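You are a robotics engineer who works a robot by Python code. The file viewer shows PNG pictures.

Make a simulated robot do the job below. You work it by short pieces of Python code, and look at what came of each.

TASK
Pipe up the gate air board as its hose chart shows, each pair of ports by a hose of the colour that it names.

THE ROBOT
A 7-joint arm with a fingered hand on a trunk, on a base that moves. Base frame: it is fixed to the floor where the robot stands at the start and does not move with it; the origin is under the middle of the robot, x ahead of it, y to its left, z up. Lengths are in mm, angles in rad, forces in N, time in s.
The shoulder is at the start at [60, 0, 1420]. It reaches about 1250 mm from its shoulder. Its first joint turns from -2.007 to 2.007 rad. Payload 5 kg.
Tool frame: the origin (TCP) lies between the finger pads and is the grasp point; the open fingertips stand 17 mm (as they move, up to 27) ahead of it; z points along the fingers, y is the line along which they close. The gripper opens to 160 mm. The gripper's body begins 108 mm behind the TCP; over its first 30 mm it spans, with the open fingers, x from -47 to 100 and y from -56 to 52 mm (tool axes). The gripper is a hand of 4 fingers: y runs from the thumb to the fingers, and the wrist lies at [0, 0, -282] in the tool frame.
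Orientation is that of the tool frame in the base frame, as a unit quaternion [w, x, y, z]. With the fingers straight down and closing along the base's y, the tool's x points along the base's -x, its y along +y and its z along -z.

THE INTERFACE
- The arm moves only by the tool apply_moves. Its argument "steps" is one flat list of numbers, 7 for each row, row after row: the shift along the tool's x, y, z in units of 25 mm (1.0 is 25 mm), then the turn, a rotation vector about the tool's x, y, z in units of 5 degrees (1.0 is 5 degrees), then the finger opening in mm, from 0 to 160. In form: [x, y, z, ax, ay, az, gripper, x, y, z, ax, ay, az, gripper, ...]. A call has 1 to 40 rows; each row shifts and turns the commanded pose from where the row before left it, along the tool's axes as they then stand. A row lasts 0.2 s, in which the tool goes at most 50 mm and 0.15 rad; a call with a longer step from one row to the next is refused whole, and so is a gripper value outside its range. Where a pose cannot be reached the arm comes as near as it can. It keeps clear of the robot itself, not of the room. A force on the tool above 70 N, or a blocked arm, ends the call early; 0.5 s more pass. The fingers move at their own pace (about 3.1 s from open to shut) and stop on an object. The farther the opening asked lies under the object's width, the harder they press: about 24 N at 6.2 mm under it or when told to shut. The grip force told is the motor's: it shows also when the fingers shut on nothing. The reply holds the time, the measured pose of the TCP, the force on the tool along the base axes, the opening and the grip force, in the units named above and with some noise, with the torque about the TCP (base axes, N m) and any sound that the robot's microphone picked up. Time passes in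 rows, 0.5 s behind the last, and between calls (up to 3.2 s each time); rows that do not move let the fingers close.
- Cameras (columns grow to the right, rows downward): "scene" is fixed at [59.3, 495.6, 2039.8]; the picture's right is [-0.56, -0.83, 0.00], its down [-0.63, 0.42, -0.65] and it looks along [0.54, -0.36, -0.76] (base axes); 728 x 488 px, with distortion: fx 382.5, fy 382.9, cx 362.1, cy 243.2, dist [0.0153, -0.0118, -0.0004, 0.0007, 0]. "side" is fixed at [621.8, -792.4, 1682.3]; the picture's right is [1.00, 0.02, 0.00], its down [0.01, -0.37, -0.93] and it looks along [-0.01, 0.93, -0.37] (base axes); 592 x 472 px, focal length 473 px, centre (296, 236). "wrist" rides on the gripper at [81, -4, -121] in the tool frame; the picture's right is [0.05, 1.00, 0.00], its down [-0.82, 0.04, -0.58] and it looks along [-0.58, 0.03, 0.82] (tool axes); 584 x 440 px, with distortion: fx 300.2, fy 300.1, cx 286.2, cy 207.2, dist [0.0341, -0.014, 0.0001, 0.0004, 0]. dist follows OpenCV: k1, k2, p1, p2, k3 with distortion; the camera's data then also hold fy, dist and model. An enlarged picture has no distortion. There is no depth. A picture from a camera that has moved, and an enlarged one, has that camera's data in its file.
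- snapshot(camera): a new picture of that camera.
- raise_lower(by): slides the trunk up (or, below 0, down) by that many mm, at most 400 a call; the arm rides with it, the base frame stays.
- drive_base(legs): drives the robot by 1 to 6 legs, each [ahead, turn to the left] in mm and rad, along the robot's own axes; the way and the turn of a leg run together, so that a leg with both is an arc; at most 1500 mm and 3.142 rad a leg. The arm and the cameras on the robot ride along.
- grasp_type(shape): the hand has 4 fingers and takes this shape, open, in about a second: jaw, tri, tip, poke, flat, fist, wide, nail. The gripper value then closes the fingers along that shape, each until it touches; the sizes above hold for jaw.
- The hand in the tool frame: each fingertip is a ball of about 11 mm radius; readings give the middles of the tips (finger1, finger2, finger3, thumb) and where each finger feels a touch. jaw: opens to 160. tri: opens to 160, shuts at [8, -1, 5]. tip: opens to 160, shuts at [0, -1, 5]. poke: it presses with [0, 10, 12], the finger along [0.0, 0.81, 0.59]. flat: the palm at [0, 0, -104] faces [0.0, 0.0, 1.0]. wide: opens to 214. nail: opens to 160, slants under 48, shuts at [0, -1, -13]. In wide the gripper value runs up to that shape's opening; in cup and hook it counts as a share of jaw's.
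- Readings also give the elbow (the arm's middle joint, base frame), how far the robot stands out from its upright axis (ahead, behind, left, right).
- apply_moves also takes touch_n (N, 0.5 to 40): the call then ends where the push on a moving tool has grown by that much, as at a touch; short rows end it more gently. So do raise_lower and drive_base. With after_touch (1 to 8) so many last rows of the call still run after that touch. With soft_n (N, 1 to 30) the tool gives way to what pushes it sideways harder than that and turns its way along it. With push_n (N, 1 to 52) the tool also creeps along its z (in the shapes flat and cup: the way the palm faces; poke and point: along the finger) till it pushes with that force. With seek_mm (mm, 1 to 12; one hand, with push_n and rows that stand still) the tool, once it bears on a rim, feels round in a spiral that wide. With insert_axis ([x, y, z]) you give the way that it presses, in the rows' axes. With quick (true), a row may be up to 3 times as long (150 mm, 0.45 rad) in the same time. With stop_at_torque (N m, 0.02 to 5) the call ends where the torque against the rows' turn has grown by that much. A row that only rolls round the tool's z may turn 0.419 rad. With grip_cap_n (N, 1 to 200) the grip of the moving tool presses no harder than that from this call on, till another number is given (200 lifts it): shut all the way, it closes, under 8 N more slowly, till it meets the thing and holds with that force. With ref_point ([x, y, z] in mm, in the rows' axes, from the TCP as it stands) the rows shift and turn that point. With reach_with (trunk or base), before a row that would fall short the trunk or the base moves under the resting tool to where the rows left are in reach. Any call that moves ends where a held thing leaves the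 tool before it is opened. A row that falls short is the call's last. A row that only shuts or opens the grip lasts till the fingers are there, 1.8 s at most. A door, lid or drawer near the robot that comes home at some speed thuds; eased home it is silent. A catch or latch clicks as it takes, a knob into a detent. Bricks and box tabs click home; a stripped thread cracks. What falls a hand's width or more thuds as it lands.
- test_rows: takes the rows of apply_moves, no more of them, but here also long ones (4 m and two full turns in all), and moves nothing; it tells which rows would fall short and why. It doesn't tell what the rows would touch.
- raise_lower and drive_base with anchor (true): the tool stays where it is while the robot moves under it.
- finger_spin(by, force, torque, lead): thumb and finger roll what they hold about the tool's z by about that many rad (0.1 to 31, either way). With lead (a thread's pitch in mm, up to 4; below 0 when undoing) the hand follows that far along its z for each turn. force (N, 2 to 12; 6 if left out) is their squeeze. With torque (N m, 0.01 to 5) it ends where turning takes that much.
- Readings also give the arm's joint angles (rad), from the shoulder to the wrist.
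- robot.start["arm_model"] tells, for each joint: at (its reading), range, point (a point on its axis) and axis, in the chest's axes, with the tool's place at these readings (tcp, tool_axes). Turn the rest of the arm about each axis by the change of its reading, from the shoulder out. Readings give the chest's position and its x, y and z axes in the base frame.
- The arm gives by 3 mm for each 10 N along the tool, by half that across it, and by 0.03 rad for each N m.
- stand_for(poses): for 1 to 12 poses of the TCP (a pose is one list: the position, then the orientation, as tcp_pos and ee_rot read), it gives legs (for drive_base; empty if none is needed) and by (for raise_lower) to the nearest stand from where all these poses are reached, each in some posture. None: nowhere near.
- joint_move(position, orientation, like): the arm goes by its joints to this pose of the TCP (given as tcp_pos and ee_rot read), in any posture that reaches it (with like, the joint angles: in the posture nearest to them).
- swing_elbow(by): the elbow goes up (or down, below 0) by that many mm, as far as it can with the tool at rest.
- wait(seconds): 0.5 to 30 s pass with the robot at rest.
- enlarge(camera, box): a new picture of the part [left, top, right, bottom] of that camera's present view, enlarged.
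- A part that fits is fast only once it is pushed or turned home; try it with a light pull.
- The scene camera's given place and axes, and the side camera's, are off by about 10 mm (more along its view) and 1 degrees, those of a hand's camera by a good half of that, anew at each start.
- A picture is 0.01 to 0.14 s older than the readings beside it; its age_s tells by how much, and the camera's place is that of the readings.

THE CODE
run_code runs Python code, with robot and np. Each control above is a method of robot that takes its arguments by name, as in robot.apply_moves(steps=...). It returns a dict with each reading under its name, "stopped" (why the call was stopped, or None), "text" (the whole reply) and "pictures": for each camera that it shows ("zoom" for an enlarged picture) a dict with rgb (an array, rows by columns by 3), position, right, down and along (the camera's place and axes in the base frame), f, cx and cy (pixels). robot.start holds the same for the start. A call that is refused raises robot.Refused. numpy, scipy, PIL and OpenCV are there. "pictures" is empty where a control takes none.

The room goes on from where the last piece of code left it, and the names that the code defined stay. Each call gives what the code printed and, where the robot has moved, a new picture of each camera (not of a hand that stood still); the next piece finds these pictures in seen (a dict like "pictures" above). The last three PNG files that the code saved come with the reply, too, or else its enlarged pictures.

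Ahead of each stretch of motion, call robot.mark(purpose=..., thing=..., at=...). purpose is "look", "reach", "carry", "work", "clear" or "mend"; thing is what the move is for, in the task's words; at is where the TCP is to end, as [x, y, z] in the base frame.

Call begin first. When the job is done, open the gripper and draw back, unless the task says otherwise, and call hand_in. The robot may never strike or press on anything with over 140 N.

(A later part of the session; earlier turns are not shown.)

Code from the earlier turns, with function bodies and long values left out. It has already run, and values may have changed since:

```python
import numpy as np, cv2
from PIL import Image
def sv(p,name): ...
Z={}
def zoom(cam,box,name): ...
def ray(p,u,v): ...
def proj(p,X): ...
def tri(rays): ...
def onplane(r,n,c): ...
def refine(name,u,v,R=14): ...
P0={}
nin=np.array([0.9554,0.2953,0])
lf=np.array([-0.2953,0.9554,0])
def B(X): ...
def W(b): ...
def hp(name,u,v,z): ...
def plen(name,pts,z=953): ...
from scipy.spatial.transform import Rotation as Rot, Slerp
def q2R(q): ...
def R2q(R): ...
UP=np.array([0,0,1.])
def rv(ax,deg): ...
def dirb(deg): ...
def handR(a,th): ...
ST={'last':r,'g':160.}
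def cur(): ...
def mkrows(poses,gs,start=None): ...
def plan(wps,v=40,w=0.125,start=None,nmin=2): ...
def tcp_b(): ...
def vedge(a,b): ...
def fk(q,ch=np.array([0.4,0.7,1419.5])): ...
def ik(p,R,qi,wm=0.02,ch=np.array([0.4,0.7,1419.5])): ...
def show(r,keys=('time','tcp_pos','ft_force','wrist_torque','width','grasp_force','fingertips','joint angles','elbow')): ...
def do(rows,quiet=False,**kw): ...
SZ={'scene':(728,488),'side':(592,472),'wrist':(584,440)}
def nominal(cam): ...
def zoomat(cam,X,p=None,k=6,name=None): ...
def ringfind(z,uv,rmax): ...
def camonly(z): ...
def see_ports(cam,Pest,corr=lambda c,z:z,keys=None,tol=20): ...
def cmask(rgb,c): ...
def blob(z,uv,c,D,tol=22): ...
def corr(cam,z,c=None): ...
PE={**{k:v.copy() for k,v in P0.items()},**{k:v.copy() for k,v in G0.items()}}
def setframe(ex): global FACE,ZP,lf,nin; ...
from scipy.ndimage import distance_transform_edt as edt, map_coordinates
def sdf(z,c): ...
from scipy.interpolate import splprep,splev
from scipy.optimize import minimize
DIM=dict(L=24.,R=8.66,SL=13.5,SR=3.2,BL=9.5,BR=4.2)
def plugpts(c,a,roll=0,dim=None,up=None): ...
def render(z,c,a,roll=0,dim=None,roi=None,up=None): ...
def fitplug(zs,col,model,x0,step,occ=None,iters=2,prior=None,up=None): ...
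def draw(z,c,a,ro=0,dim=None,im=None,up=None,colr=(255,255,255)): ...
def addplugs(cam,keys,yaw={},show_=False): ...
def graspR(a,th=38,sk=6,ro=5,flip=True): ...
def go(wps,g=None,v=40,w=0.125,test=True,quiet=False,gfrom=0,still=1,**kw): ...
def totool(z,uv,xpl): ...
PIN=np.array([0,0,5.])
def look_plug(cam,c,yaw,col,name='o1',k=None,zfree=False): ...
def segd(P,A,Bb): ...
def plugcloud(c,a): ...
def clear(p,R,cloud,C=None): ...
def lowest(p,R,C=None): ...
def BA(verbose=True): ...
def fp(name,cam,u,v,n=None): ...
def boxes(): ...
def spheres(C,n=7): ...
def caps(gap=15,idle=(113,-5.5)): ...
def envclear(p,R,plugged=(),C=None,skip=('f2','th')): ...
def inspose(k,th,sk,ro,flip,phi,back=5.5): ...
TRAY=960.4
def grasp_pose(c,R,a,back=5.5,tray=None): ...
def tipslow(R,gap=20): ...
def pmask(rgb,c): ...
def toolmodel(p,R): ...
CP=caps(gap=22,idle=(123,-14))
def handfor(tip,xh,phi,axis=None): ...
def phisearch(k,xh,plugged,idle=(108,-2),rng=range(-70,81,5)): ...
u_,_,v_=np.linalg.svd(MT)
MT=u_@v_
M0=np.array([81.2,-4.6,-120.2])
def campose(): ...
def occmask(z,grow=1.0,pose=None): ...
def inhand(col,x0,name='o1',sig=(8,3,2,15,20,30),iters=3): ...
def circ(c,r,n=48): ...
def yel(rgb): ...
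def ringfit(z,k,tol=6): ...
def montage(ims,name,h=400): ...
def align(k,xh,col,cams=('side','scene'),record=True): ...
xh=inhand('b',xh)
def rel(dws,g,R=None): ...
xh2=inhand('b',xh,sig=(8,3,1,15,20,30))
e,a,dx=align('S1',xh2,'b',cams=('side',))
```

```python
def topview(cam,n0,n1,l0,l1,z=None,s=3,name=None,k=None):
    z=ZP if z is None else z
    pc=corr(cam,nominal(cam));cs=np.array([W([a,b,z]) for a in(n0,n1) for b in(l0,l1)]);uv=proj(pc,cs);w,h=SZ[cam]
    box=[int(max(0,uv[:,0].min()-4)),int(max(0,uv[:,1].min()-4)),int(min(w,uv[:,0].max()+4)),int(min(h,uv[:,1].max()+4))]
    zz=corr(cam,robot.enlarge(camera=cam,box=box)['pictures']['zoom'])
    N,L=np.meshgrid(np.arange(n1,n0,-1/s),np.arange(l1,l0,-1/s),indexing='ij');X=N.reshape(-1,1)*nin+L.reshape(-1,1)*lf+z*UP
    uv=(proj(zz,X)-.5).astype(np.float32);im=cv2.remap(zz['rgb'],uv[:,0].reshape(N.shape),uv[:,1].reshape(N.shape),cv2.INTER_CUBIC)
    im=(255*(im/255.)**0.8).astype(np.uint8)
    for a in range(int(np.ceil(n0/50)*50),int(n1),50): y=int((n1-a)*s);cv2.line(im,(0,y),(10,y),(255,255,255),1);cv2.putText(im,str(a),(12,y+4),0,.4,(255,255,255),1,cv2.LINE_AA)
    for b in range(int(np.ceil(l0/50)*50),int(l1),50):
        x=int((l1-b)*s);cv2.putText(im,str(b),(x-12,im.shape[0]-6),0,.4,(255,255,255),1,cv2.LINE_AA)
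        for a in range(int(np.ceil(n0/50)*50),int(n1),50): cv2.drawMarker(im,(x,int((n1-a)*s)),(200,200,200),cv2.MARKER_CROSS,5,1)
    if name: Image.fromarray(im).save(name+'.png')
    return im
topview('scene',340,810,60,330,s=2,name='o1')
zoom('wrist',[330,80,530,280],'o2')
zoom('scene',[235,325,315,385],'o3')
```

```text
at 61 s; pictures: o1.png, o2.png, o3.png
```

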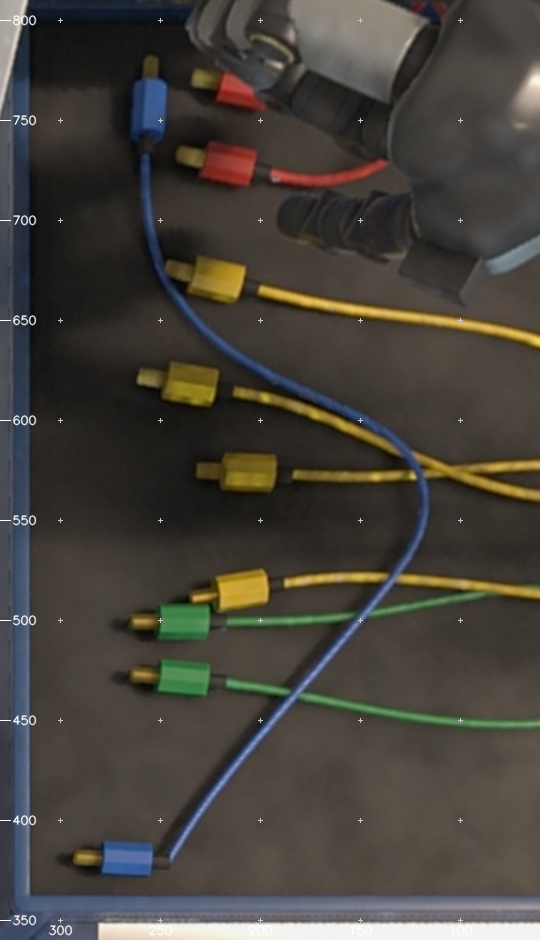

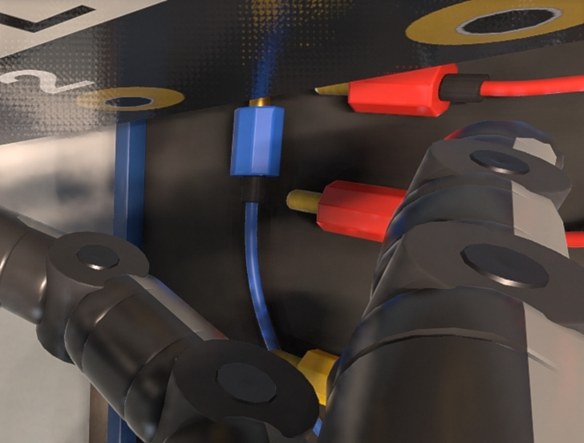

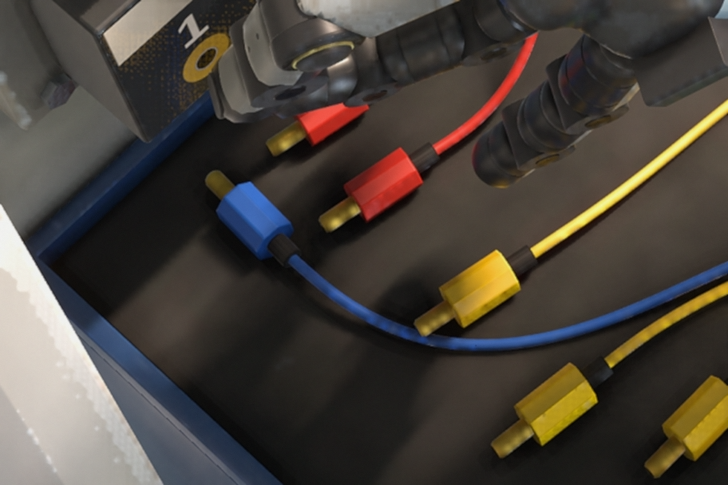

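```python
def curve3d(zw,pts,zf,col,z0=None,z1=None,n=120,zr=(-7,60)):
    DT=[sdf(z,col) for z in zf]
    tck,_=splprep(np.array(pts,float).T,s=10);dense=np.array(splev(np.linspace(0,1,n),tck)).T
    zs=np.arange(ZP+zr[0],ZP+zr[1],.25);XX=[];CC=[]
    for q in dense:
        o,d=ray(zw,*q);X=o+np.outer((zs-o[2])/d[2],d);XX.append(X)
        CC.append(sum(np.clip(map_coordinates(D,(proj(z,X)-.5).T[::-1],order=1,cval=99),-4,15) for z,D in zip(zf,DT)))
    T=(zs[:,None]-zs[None])**2*0.5;acc=CC[0]+(zs-ZP)**2;bk=[]
    for c in CC[1:]:
        m=acc[None]+T;bk.append(m.argmin(1));acc=m.min(1)+c
    i=(acc+(zs-ZP)**2).argmin();path=[i]
    for b in bk[::-1]: i=b[i];path.append(i)
    path=path[::-1];return np.array([XX[j][i] for j,i in enumerate(path)]),np.array([CC[j][i] for j,i in enumerate(path)])
fp1=[(288,369),(325,343),(358,305),(378,255),(386,195),(389,135),(397,95),(418,75),(445,85),(470,110),(481,145),(472,172),(445,180),(410,175),(375,164),(335,148),(298,137),(279,152),(285,175),(303,212),(309,243),(290,268),(240,307)]
R1C,cc=curve3d(corr('scene',Z['f1']),fp1,[corr('side',Z['f2']),corr('wrist',Z['w1b'])],'r')
sl=np.r_[0,np.cumsum(np.linalg.norm(np.diff(R1C,axis=0),axis=1))]
for j in range(0,120,3): print(j,B(R1C[j]).round(1),round(cc[j],1),round(sl[j]),end=' | ')
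z=corr('side',robot.enlarge(camera='side',box=[295,295,355,350])['pictures']['zoom']);im=z['rgb'].copy()
for q in proj(z,R1C): cv2.circle(im,(int(q[0]),int(q[1])),1,(255,255,255),-1)
Image.fromarray(im).save('o1.png')
```

```text
0 [723.6 193.6 968.6] -8.0 0 | 3 [720.5 184.8 969.1] -7.8 9 | 6 [718.8 175.8 970.1] -7.9 19 | 9 [717.5 167.  973.1] -8.0 28 | 12 [717.6 158.3 976.1] -8.0 37 | 15 [718.6 149.8 979.9] -8.0 47 | 18 [720.8 141.5 983.6] -8.0 56 | 21 [724.1 133.6 987.4] -8.0 65 | 24 [728.3 126.1 991.4] -8.0 75 | 27 [733.2 119.1 995.6] -8.0 84 | 30 [738.7 112.2 999.6] -8.0 94 | 33 [ 745.2  104.8 1002.1] -8.0 104 | 36 [ 751.8   97.4 1004.6] -8.0 114 | 39 [ 759.    89.1 1005.4] -8.0 125 | 42 [ 765.8   79.1 1004.1] -7.7 138 | 45 [773.7  64.6 994.4] -4.9 157 | 48 [774.6  53.  983.4] -8.0 173 | 51 [767.8  47.7 974.6] -8.0 186 | 54 [759.5  46.1 968.4] -8.0 196 | 57 [749.9  48.7 964.4] -8.0 207 | 60 [739.4  55.9 964.1] -8.0 220 | 63 [730.6  66.7 968.9] -8.0 235 | 66 [728.1  78.4 974.9] -8.0 248 | 69 [731.5  88.5 981.1] -8.0 261 | 72 [736.9  96.  988.4] -8.0 273 | 75 [743.2 102.1 995.1] -8.0 284 | 78 [750.3 107.2 999.9] -8.0 294 | 81 [763.2 108.2 994.1] -8.0 308 | 84 [778.1 108.1 986.4] -8.0 325 | 87 [789.9 110.6 985.6] 2.0 338 | 90 [795.  118.2 990.1] -2.6 348 | 93 [798.4 125.  982.1] -8.0 360 | 96 [794.7 128.2 971.4] -7.7 372 | 99 [786.9 130.4 964.9] -8.0 382 | 102 [776.9 134.  962.6] -8.0 393 | 105 [766.4 140.7 963.9] -8.0 406 | 108 [760.1 150.3 966.6] -8.0 418 | 111 [759.1 161.5 968.9] -8.0 430 | 114 [761.3 172.2 968.9] -8.0 440 | 117 [762.8 181.6 968.9] -7.0 450 |
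at 61 s; pictures: o1.png
```

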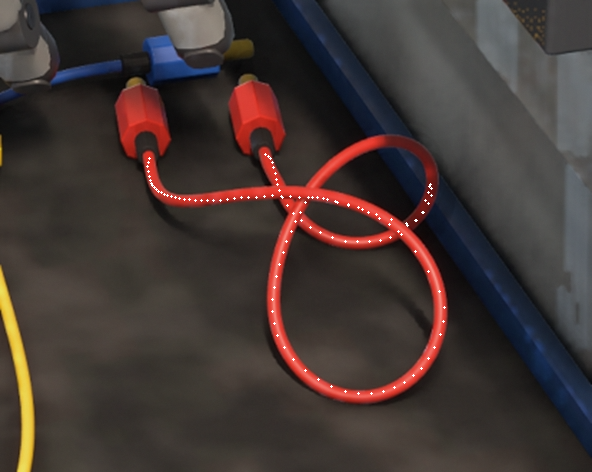

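```python
R1d=R1C.copy()
for j,b in zip(range(79,92),np.linspace(0,1,13)):
    R1d[j]=W(np.array([752+42*b,108+10*b,1001+9*np.sin(np.pi*b*0.9)-11*b*b]))
clr=np.vstack([R1d,plugcloud(PE['r1a'],dirb(79)),plugcloud(PE['r1b'],dirb(78))])
clb=np.vstack([plugcloud(PE[k],dirb(88)) for k in('b2a','b2b','b3a')])
best=[]
for th in (46,52):
  for yw_ in (-10,0,10):
    Rg=graspR(dirb(yw_),th,0,12)
    for n_ in (750,755,760):
      for l_ in (96,100,104):
        for g_ in (26,32):
            pg=W([n_,l_,983])-Rg@PIN;C=caps(gap=g_,idle=(123,-14))
            m=min(min(clear(pg-Rg[:,2]*s,Rg,clr,C).values()) for s in (0,10,20,35))-2.5
            best.append((round(m,1),th,yw_,n_,l_,g_,clear(pg,Rg,clb,C)['f3'],envclear(pg,Rg,[],C,skip=()),(Rg.T@(R1C[33]-pg)).round(),(Rg.T@(R1C[76]-pg)).round()))
best.sort(key=lambda x:-x[0])
for b in best[:10]: print(b)
```

```text
(2.9, 46, -10, 760, 100, 32, 30.4, (np.float64(-7.6), 'cam', 'sup'), array([  3.,   2., -19.]), array([ -0.,   2., -16.]))
(2.2, 46, -10, 755, 104, 32, 35.2, (np.float64(-2.6), 'cam', 'sup'), array([  7.,   5., -15.]), array([  3.,   5., -11.]))
(2.0, 46, -10, 755, 104, 26, 35.2, (np.float64(-2.6), 'cam', 'sup'), array([  7.,   5., -15.]), array([  3.,   5., -11.]))
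(1.9, 46, -10, 760, 100, 26, 30.4, (np.float64(-7.6), 'cam', 'sup'), array([  3.,   2., -19.]), array([ -0.,   2., -16.]))
(1.6, 52, -10, 760, 104, 26, 29.0, (np.float64(4.7), 'th', 'tray'), array([  5.,   6., -18.]), array([  2.,   5., -15.]))
(1.3, 46, -10, 760, 104, 26, 32.3, (np.float64(-7.6), 'cam', 'sup'), array([  3.,   6., -18.]), array([ -0.,   5., -15.]))
(1.2, 46, -10, 755, 100, 32, 33.4, (np.float64(-2.6), 'cam', 'sup'), array([  7.,   1., -16.]), array([  3.,   1., -12.]))
(1.1, 46, -10, 760, 96, 32, 28.9, (np.float64(-7.6), 'cam', 'sup'), array([  3.,  -2., -20.]), array([ -0.,  -2., -17.]))
(0.9, 52, -10, 760, 100, 32, 27.1, (np.float64(4.1), 'th', 'tray'), array([  6.,   2., -19.]), array([  2.,   2., -16.]))
(0.8, 46, -10, 760, 104, 32, 32.3, (np.float64(-7.6), 'cam', 'sup'), array([  3.,   6., -18.]), array([ -0.,   5., -15.]))
at 61 s; pictures: none, as the robot has not moved
```

```python
Rg=graspR(dirb(-10),52,0,12);pg=W([760,102,984])-Rg@PIN;print(pg[2]+tipslow(Rg,28)-TRAY)
robot.mark(purpose='reach',thing='red hose under the SUPPLY block',at=[float(x) for x in pg.round()])
p,R=cur();S_=Slerp([0,1],Rot.from_matrix([R,Rg]))
wps=[(p-nin*45+UP*5,S_(.15).as_matrix()),(W([660,150,1075]),S_(.75).as_matrix()),(pg-Rg[:,2]*55,Rg)]
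ps=plan(wps,v=35);print([envclear(a_,b_,[],caps(idle=(123,-14)),skip=())[0] for a_,b_ in ps])
r=go(wps,g=28,v=35)
p,R=campose();z=corr('wrist',zoomat('wrist',pg,corr('wrist',nominal('wrist')),k=2));im=z['rgb'].copy()
for q in proj(z,R1d): cv2.circle(im,(int(q[0]),int(q[1])),1,(255,255,255),-1)
for t in ([0,25,6],[0,-27,4]): q=proj(z,pg+Rg@np.array(t));cv2.circle(im,(int(q[0]),int(q[1])),6,(0,255,0),2)
Image.fromarray(im).save('o1.png')
```

```text
3.599603744963815
[np.float64(24.9), np.float64(49.4), np.float64(58.7), np.float64(62.5), np.float64(67.3), np.float64(68.5), np.float64(67.9), np.float64(65.6), np.float64(60.5), np.float64(55.4), np.float64(45.8), np.float64(40.0)]
stopped: None | B [ 716.6  118.6 1019.5]
{'time': 63.6, 'tcp_pos': [648.5, 327.1, 1019.5], 'ft_force': [0.0, -0.7, -0.1], 'wrist_torque': [0.0, -0.01, -0.01], 'width': 26.9, 'grasp_force': 0.0, 'fingertips': [[30.4, 124.9, -15.1], [0.6, 23.4, 5.8], [-30.2, 125.0, -15.4], [0.3, -25.9, 4.0]], 'joint angles': [0.171, 1.541, 1.023, 2.128, 0.49, -1.62, 0.393], 'elbow': [560.2, -48.7, 1410.4]}
["joints allow a turn about the tool's z of: [1.047, -6.283]"]
err [ 1.8  0.9 -0.6] [-0.   -0.22  0.26]
at 64 s; pictures: scene, wrist, side, o1.png
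```

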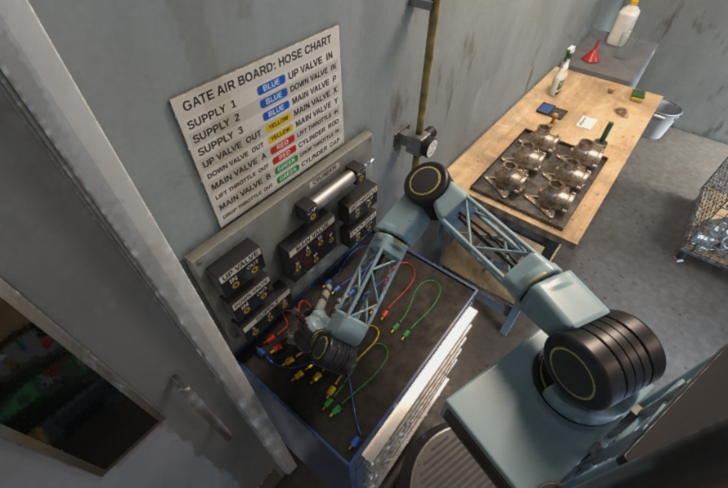

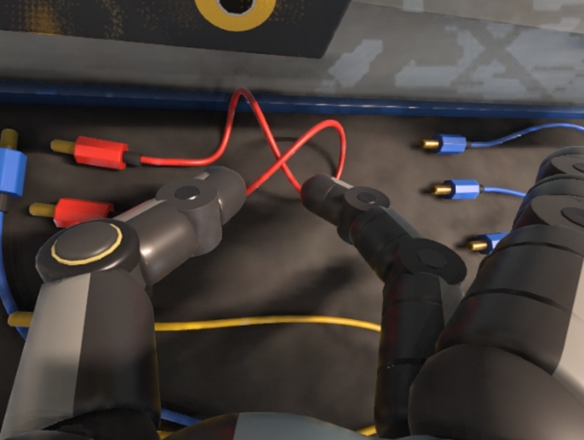

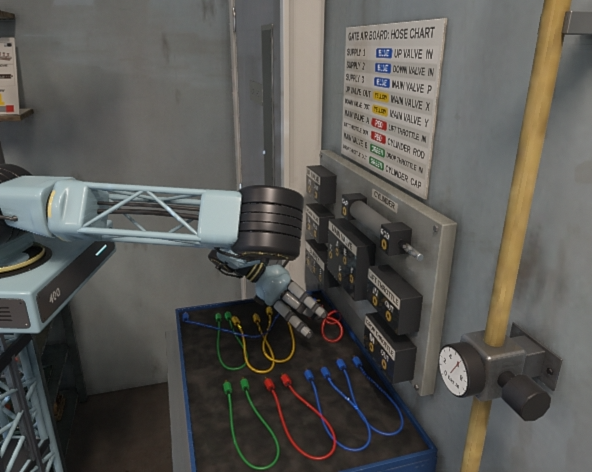

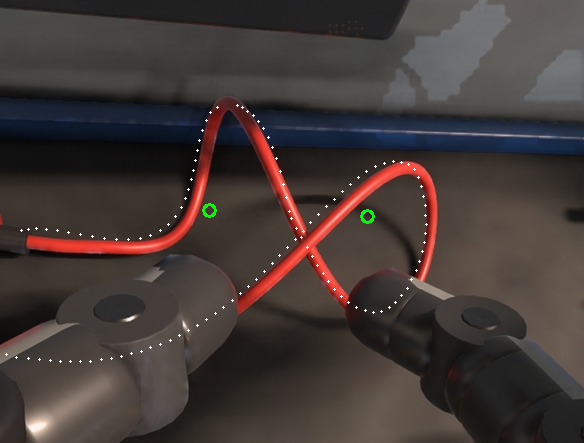

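```python
pg=pg+W([-3,-1.5,0])
ps=plan([(pg,Rg)],v=14)
r=do(mkrows(ps+[ps[-1]]*3,[28]*(len(ps)+1)+[0,0]),grip_cap_n=4)
zoomat('wrist',pg,corr('wrist',nominal('wrist')),k=2,name='o1')
zoomat('side',pg,corr('side',nominal('side')),k=8,name='o2')
```

```text
stopped: None | B [752.2 100.3 987.7]
{'time': 66.7, 'tcp_pos': [688.0, 320.2, 987.7], 'ft_force': [-1.4, 0.8, -0.4], 'wrist_torque': [0.0, 0.04, -0.01], 'width': 0.0, 'grasp_force': 4.4, 'fingertips': [[29.9, 123.5, -13.8], [-0.1, 8.4, 8.0], [-30.1, 123.0, -14.2], [0.5, -10.1, 5.0]], 'joint angles': [0.187, 1.587, 0.986, 2.016, 0.443, -1.531, 0.367], 'elbow': [558.4, -55.6, 1396.1]}
['mean force: [0.32, 0.23, 0.02]', "joints allow a turn about the tool's z of: [1.047, -6.283]"]
at 67 s; pictures: scene, wrist, side, o1.png, o2.png
```

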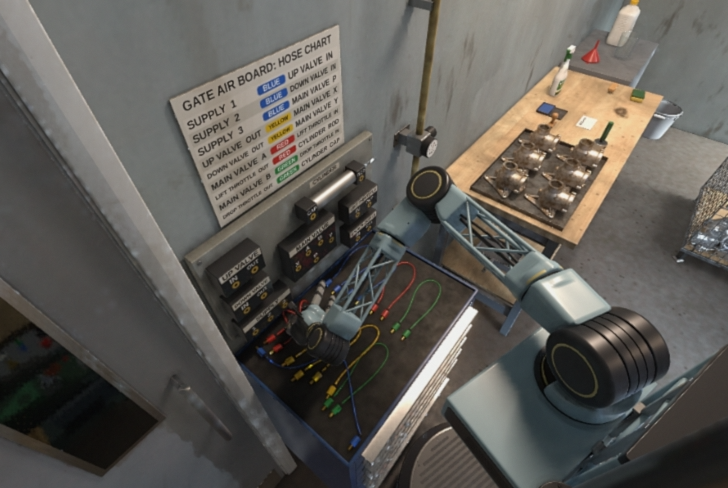

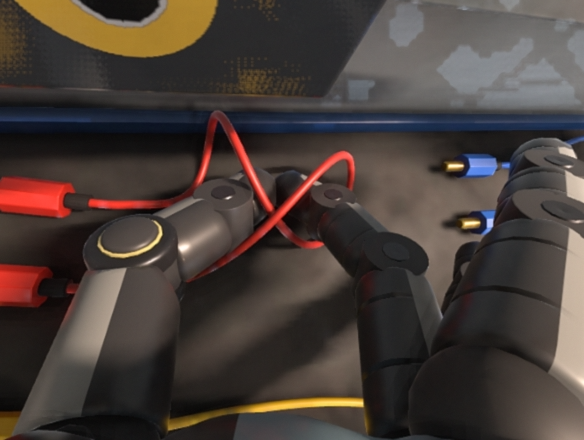

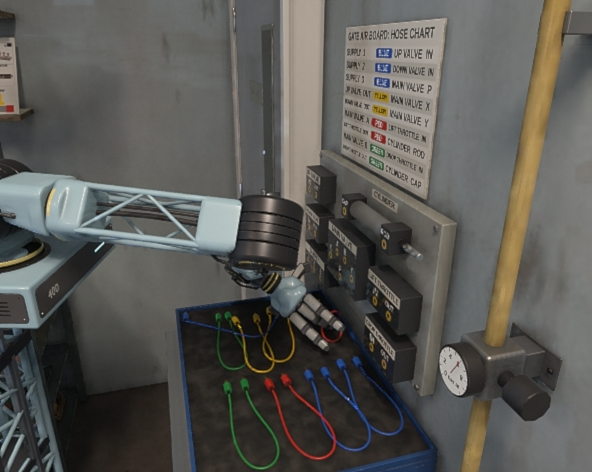

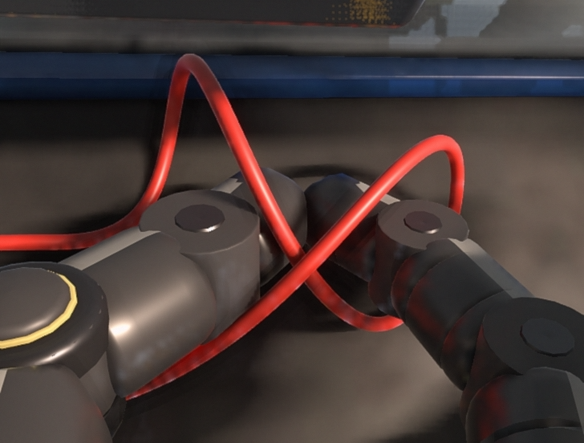

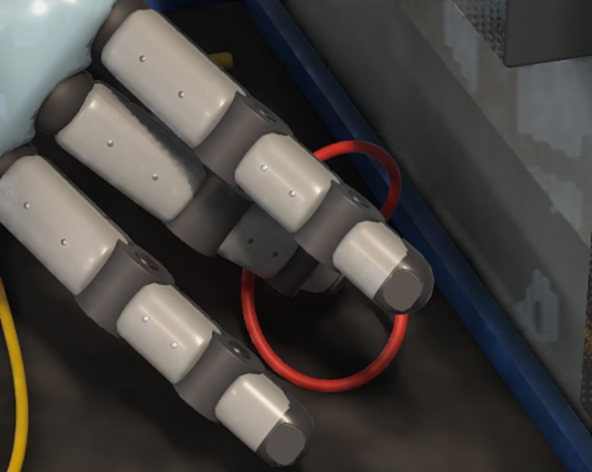

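```python
robot.mark(purpose='carry',thing='red hose out to the free front of the tray',at=[float(x) for x in W([410,-60,1000]).round()])
p,R=cur();R2=graspR(dirb(0),35,0,5);R3=graspR(dirb(80),25,0,0)
wps=[(W([712,115,1025]),R),(W([690,135,1140]),R2),(W([650,135,1290]),graspR(dirb(15),30,0,0)),(W([420,100,1300]),R3)]
ps=plan(wps,v=32);print([float(envclear(a_,b_,[],caps(idle=(123,-14)),skip=())[0]) for a_,b_ in ps])
r=go(wps,v=32,still=3)
zoom('side',[140,230,340,420],'o2');topview('scene',340,810,-100,330,s=1.5,name='o1')
```

```text
[12.1, 26.7, 49.7, 37.2, 26.6, 24.0, 23.2, 23.0, 23.2, 24.5, 29.7, 31.0, 34.0, 42.0, 53.9, 67.0, 84.2, 105.6, 131.2, 160.9, 180.8, 187.7]
stopped: None | B [ 418.   101.4 1299.3]
{'time': 72.3, 'tcp_pos': [368.7, 221.5, 1299.3], 'ft_force': [0.2, -0.4, -0.7], 'wrist_torque': [-0.01, 0.0, -0.01], 'width': 0.0, 'grasp_force': 4.2, 'fingertips': [[29.6, 104.9, -0.7], [-0.1, 8.4, 8.0], [-30.1, 105.1, -1.6], [0.5, -10.1, 5.0]], 'joint angles': [0.874, 1.466, 1.939, 2.545, 1.932, -1.25, -1.564], 'elbow': [407.1, -354.5, 1488.4]}
['mean force: [-0.17, -0.44, -0.43]', "joints allow a turn about the tool's z of: [5.411, -1.571]"]
err [-2.   1.4 -0.7] [-0.03 -0.11  0.25]
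at 73 s; pictures: scene, wrist, side, o2.png, o1.png
```

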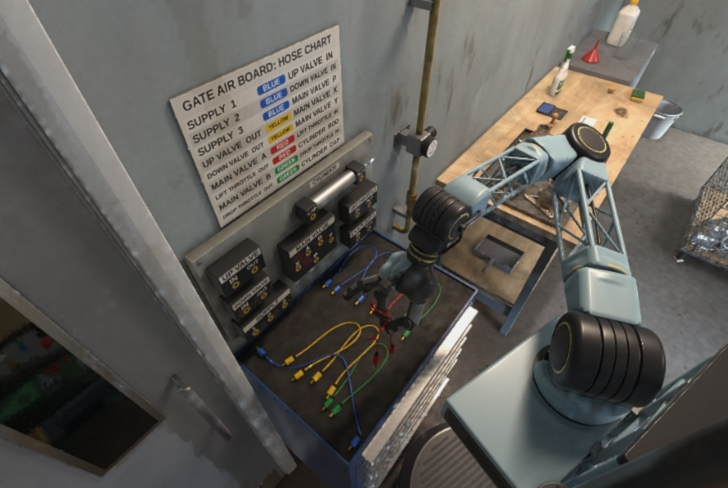

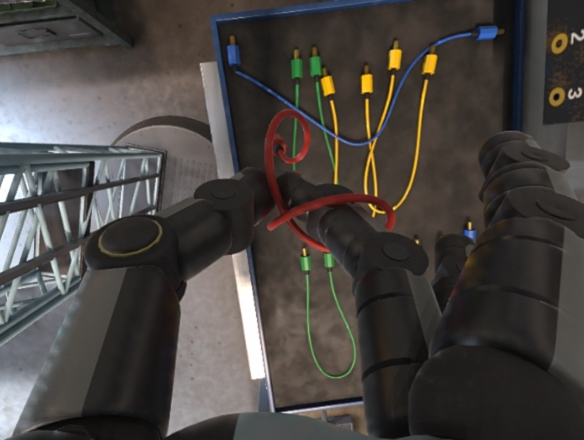

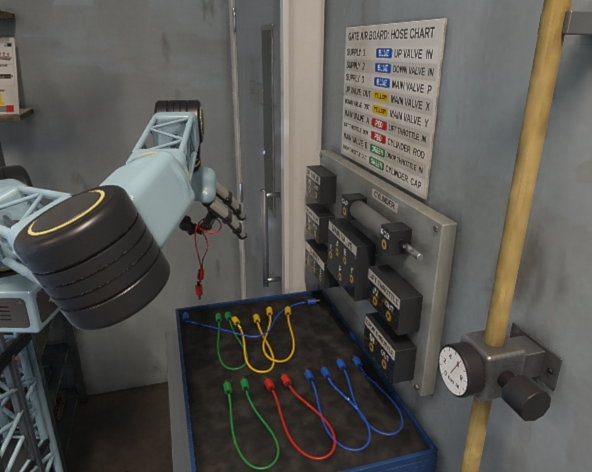

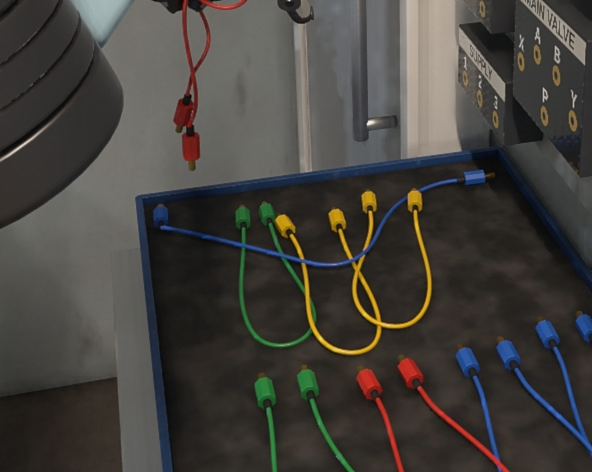

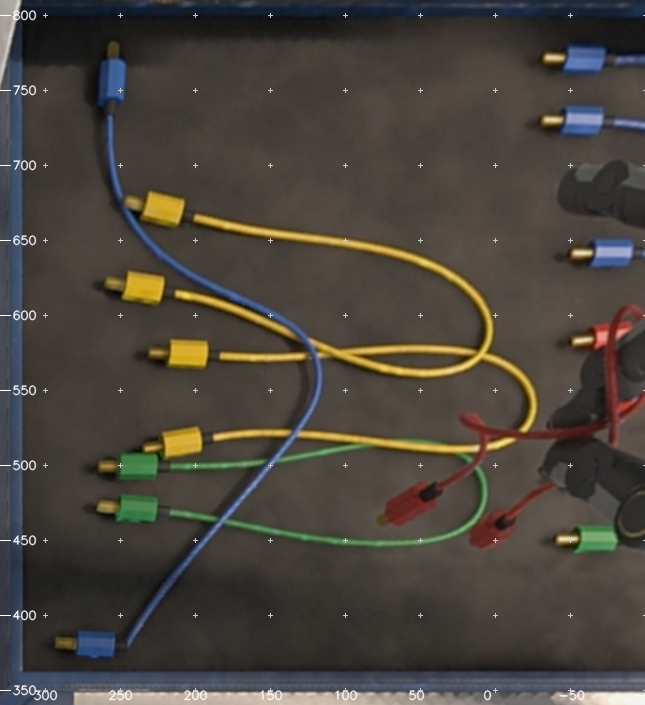

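```python
Z['h1']=robot.enlarge(camera='side',box=[170,220,240,310])['pictures']['zoom'];Z['h2']=robot.enlarge(camera='scene',box=[350,295,430,375])['pictures']['zoom']
def blobs(z,c,D=1000,k=10):
    s=z['f']/D;kk=max(3,int(k*s)|1)
    m=cv2.morphologyEx(cv2.morphologyEx(cmask(z['rgb'],c),cv2.MORPH_CLOSE,np.ones((3,3),np.uint8)),cv2.MORPH_OPEN,cv2.getStructuringElement(cv2.MORPH_ELLIPSE,(kk,kk)))
    n,lab,st,ce=cv2.connectedComponentsWithStats(m);return [c_+.5 for c_ in ce[1:]]
z1,z2=corr('side',Z['h1']),corr('scene',Z['h2'])
for a_ in blobs(z1,'r',1150):
    for b_ in blobs(z2,'r',1000):
        X,e=tri([ray(z1,*a_),ray(z2,*b_)])
        if e[0]<4: print(B(X).round(1),np.round(e,1))
montage([z1['rgb'],z2['rgb']],'o1')
print(see_ports('wrist',{k:PE[k] for k in P0},corr,tol=8))
```

```text
[ 416.   130.9 1160.7] [1.2 1.2]
[ 419.6  118.7 1127.8] [3.2 3.2]
[('S3', [-1.2, 1.2], np.float64(21.7))]
at 76 s; pictures: o1.png
```

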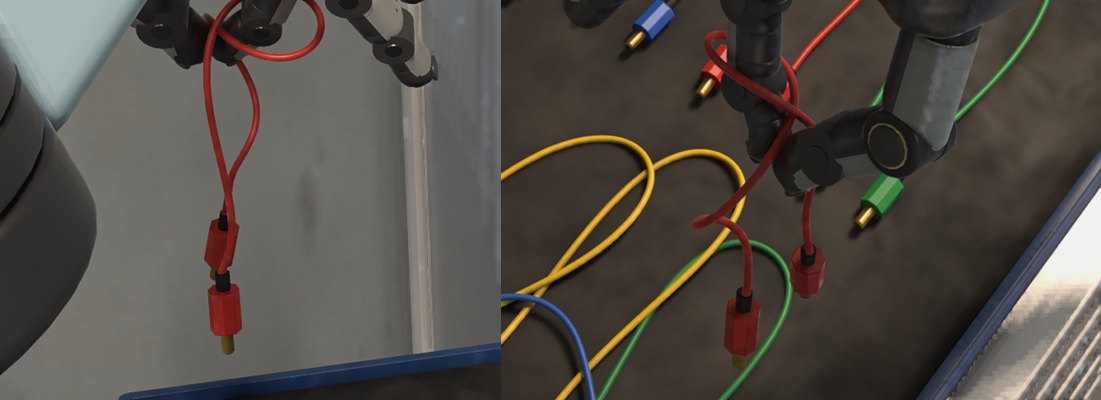

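```python
R3=graspR(dirb(85),20,0,3)
r=go([(W([410,60,1150]),R3),(W([408,10,1080]),R3),(W([408,-75,1003]),R3)],v=22)
topview('scene',340,560,-250,200,s=2,name='o1');zoom('side',[160,300,300,420],'o2')
```

```text
NOT MOVED would fall short: row 3, 4, 5, 6, 7, 8, 9, 11 (row 3: joint 4 at its end (1 is at the shoulder); short by 20.0 mm and 0.017 rad; another posture of the arm reaches the last pose; with reach_with the robot looks for a place from which the rows are in reach)
fingertips at the last pose, as now bent (base frame): [[509.0, 99.0, 1020.0], [422.0, 54.0, 997.0], [522.0, 44.0, 1000.0], [403.0, 49.0, 999.0]]
at 80 s; pictures: scene, wrist, side, o1.png, o2.png
```

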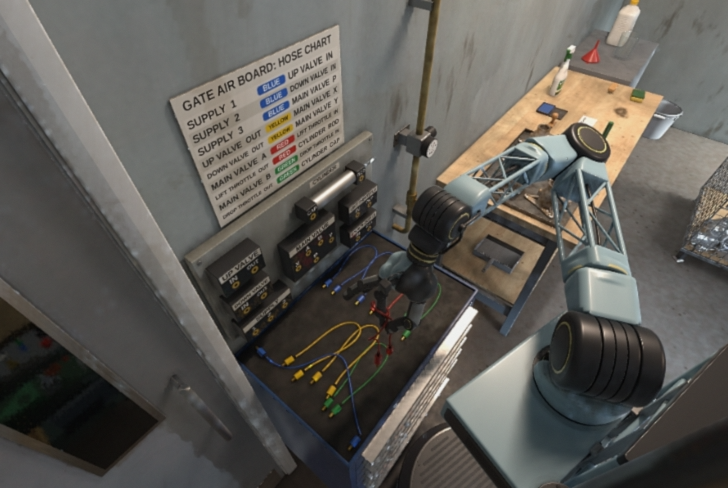

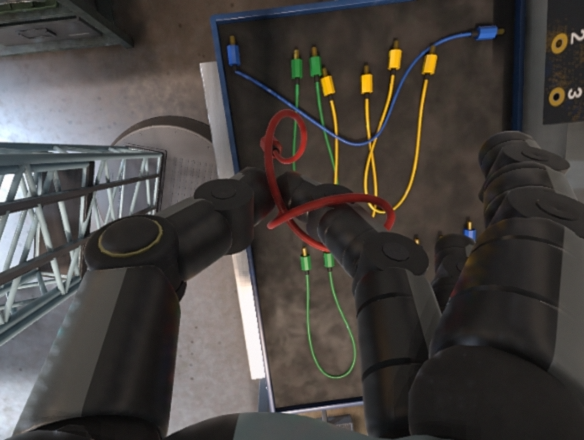

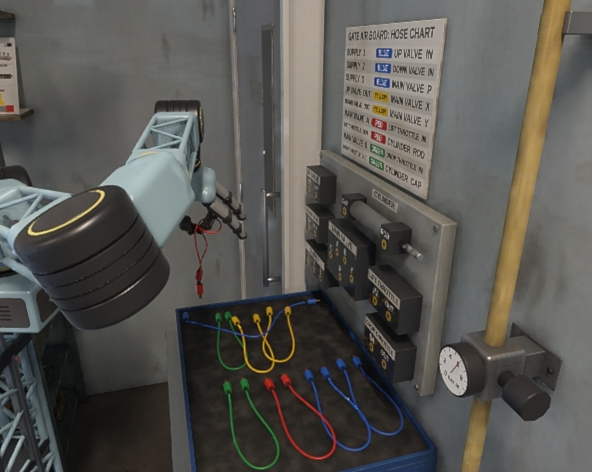

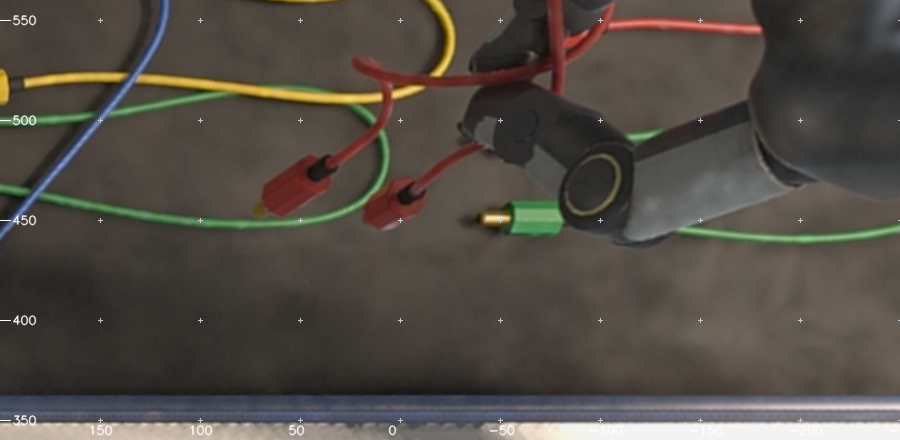

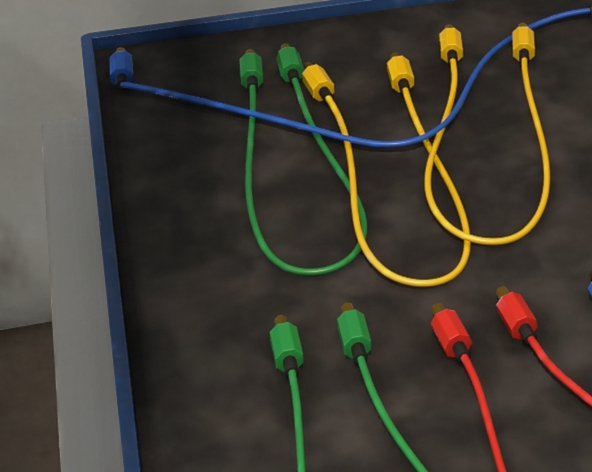

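```python
r=go([(W([412,70,1160]),graspR(dirb(85),22,0,-14)),(W([410,15,1080]),graspR(dirb(85),25,0,-12)),(W([408,-70,1005]),graspR(dirb(85),25,0,-3))],v=22)
topview('scene',340,560,-250,200,s=2,name='o1');zoom('side',[160,300,300,420],'o2')
```

```text
stopped: None | B [ 409.7  -70.4 1006.2]
{'time': 86.2, 'tcp_pos': [412.0, 55.1, 1006.2], 'ft_force': [0.0, 0.6, 0.1], 'wrist_torque': [0.02, -0.02, 0.02], 'width': 0.0, 'grasp_force': 4.0, 'fingertips': [[29.6, 104.9, -0.7], [-0.1, 8.4, 8.0], [-30.1, 105.1, -1.6], [1.1, -9.1, 5.1]], 'joint angles': [1.307, 1.761, 1.236, 2.41, 1.511, -1.185, -2.271], 'elbow': [225.7, -461.3, 1313.8]}
["joints allow a turn about the tool's z of: [4.014, -0.698]"]
err [ 1.7 -0.4  1.2] [-0.17 -0.09  0.02]
at 86 s; pictures: scene, wrist, side, o1.png, o2.png
```

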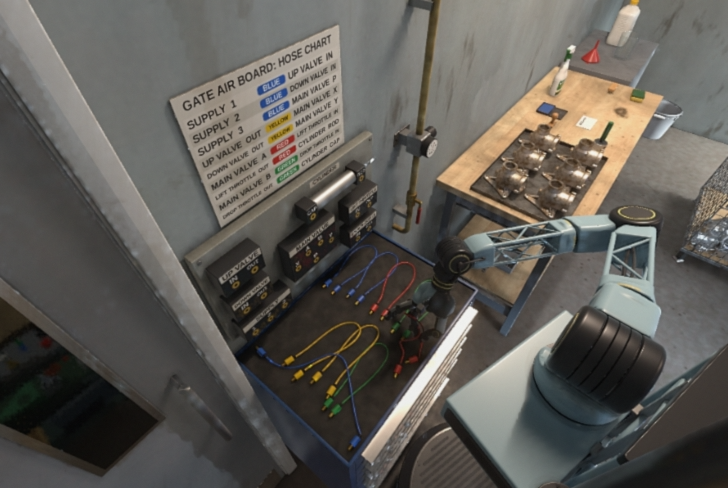

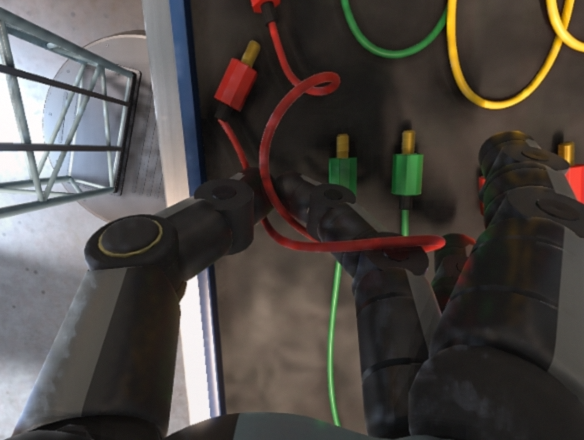

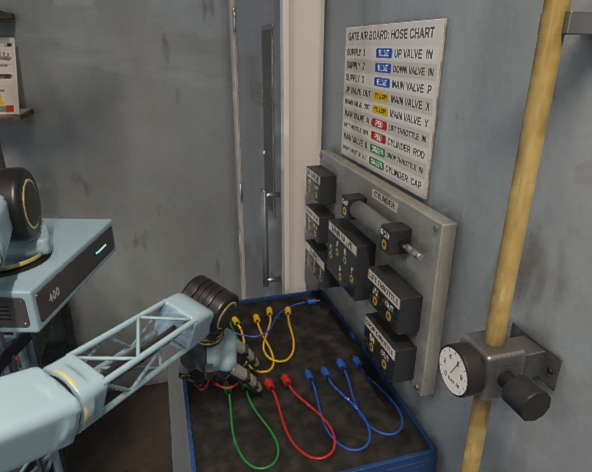

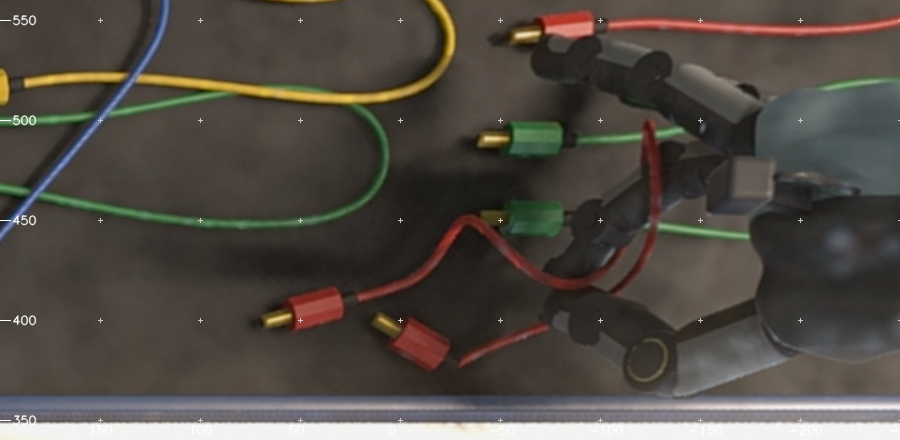

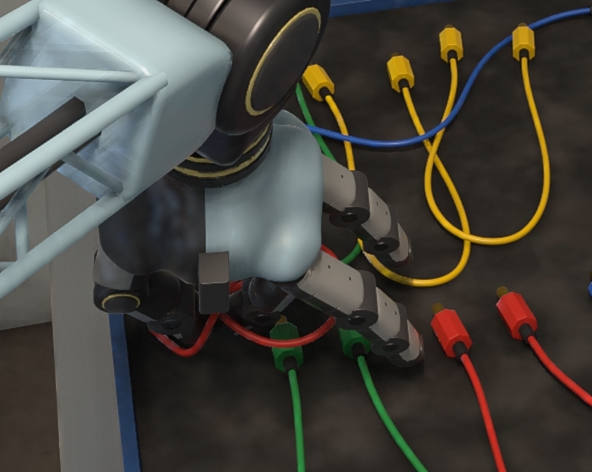

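```python
robot.mark(purpose='clear',thing='red hose',at=[float(x) for x in W([400,-150,1100]).round()])
p,R=cur()
r=go([(p+W([-18,-25,0]),R),(p+W([-10,-45,40]),R),(p+W([15,-70,95]),rv(dirb(85),5)@R)],g=75,v=14)
topview('scene',340,560,-250,200,s=2,name='o1');zoom('side',[160,300,300,420],'o2')
```

```text
stopped: None | B [ 425.  -141.7 1100.1]
{'time': 89.1, 'tcp_pos': [447.9, -8.4, 1100.1], 'ft_force': [0.3, 0.2, 0.5], 'wrist_torque': [0.02, -0.03, 0.02], 'width': 74.2, 'grasp_force': 0.0, 'fingertips': [[30.5, 124.8, -14.9], [0.1, 47.5, 5.8], [-29.8, 124.4, -13.5], [-0.2, -49.8, 4.0]], 'joint angles': [1.342, 1.635, 1.433, 2.314, 1.845, -1.312, -2.41], 'elbow': [211.4, -477.7, 1387.8]}
["joints allow a turn about the tool's z of: [6.283, -0.524]"]
err [ 0.3 -1.3 -1.1] [ 0.17 -0.18 -0.18]
at 89 s; pictures: scene, wrist, side, o1.png, o2.png
```

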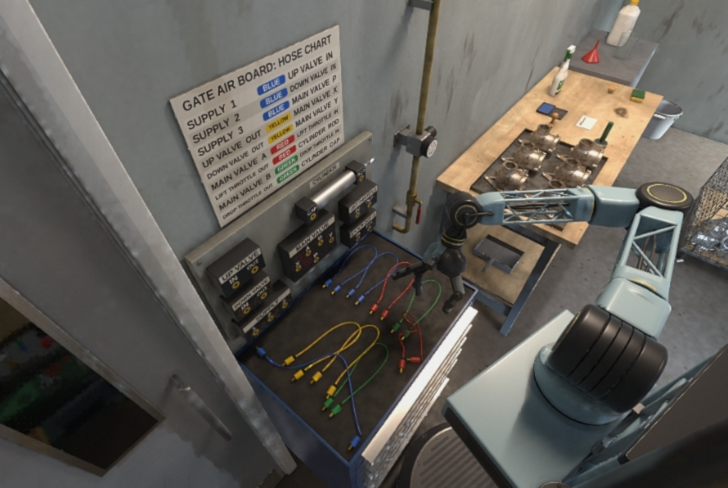

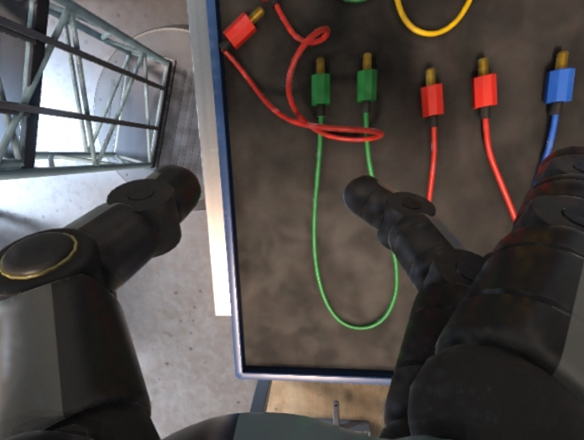

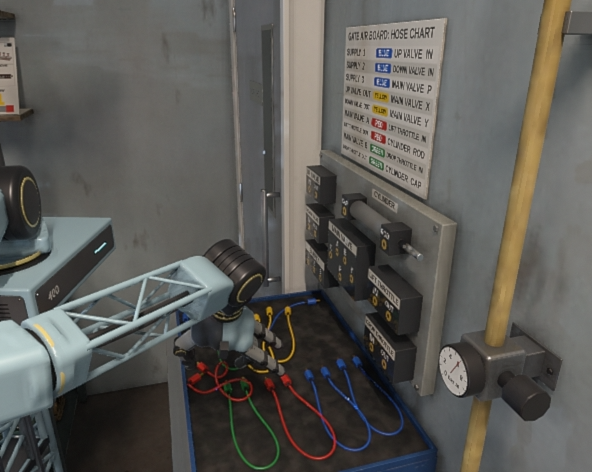

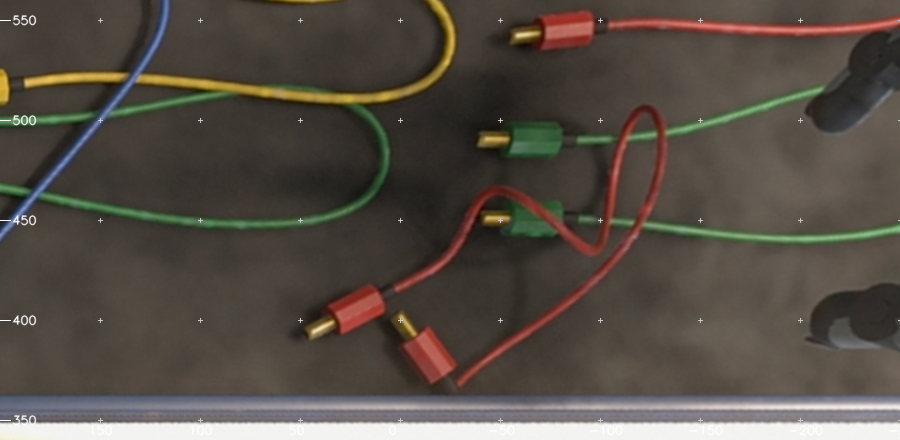

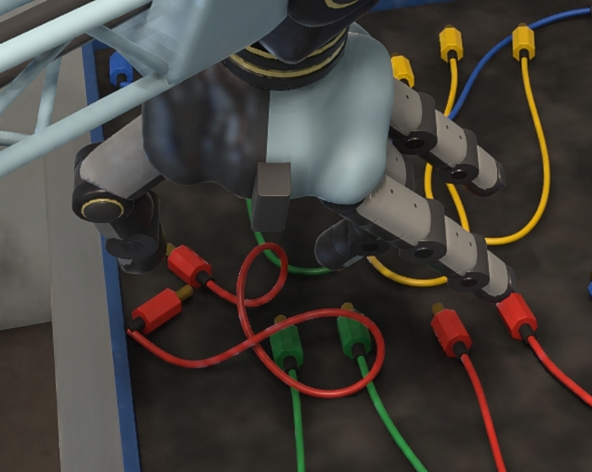

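```python
robot.mark(purpose='reach',thing='blue hose plug',at=[float(x) for x in W([747,255,980]).round()])
r=robot.raise_lower(by=190);ST['last']=r;show(r);print(r['trunk travel left (down, up)'])
c,yw=look_plug('scene',W([755,255,ZP]),0,'b',name='o1')
c_,yw_=look_plug('side',c,yw,'b',name='o2')
a=dirb(yw);Rg=graspR(a,45,0,1.3);pg=grasp_pose(c,Rg,a,back=4);print(B(pg),envclear(pg,Rg,[],CP,skip=()),lowest(pg,Rg,CP))
for k in ('cam','palm','th'): print(k,envclear(pg,Rg,[],{k:CP[k]},skip=()))
```

```text
stopped: None | B [ 424.4 -142.9 1288.9]
{'time': 91.9, 'tcp_pos': [447.7, -9.7, 1288.9], 'ft_force': [-0.6, 0.1, -0.1], 'wrist_torque': [-0.01, 0.0, 0.03], 'width': 74.2, 'grasp_force': 0.1, 'fingertips': [[30.5, 124.8, -14.9], [0.1, 47.5, 5.8], [-29.8, 124.4, -13.5], [-0.2, -49.8, 4.0]], 'joint angles': [1.344, 1.635, 1.435, 2.314, 1.843, -1.314, -2.412], 'elbow': [215.2, -476.7, 1573.2]}
[-969.0, 21.0]
scene plug [754.3 255.8  -4.4] moved [-0.7  0.8] fit 84
side plug [755.2 257.   -1.1] moved [0.9 1.2] fit 90
[746.81705095 256.45597303 979.40990447] (np.float64(-1.1), 'f3', 'tray') {'f2': 4.3, 'th': 2.6, 'f1': 41.4, 'f3': -1.0, 'cam': 133.8, 'palm': 63.6}
cam (np.float64(5.4), 'cam', 'sup')
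palm (np.float64(40.0), 'palm', 'sup')
th (np.float64(2.5), 'th', 'tray')
at 92 s; pictures: scene, wrist, side, o1.png, o2.png
```

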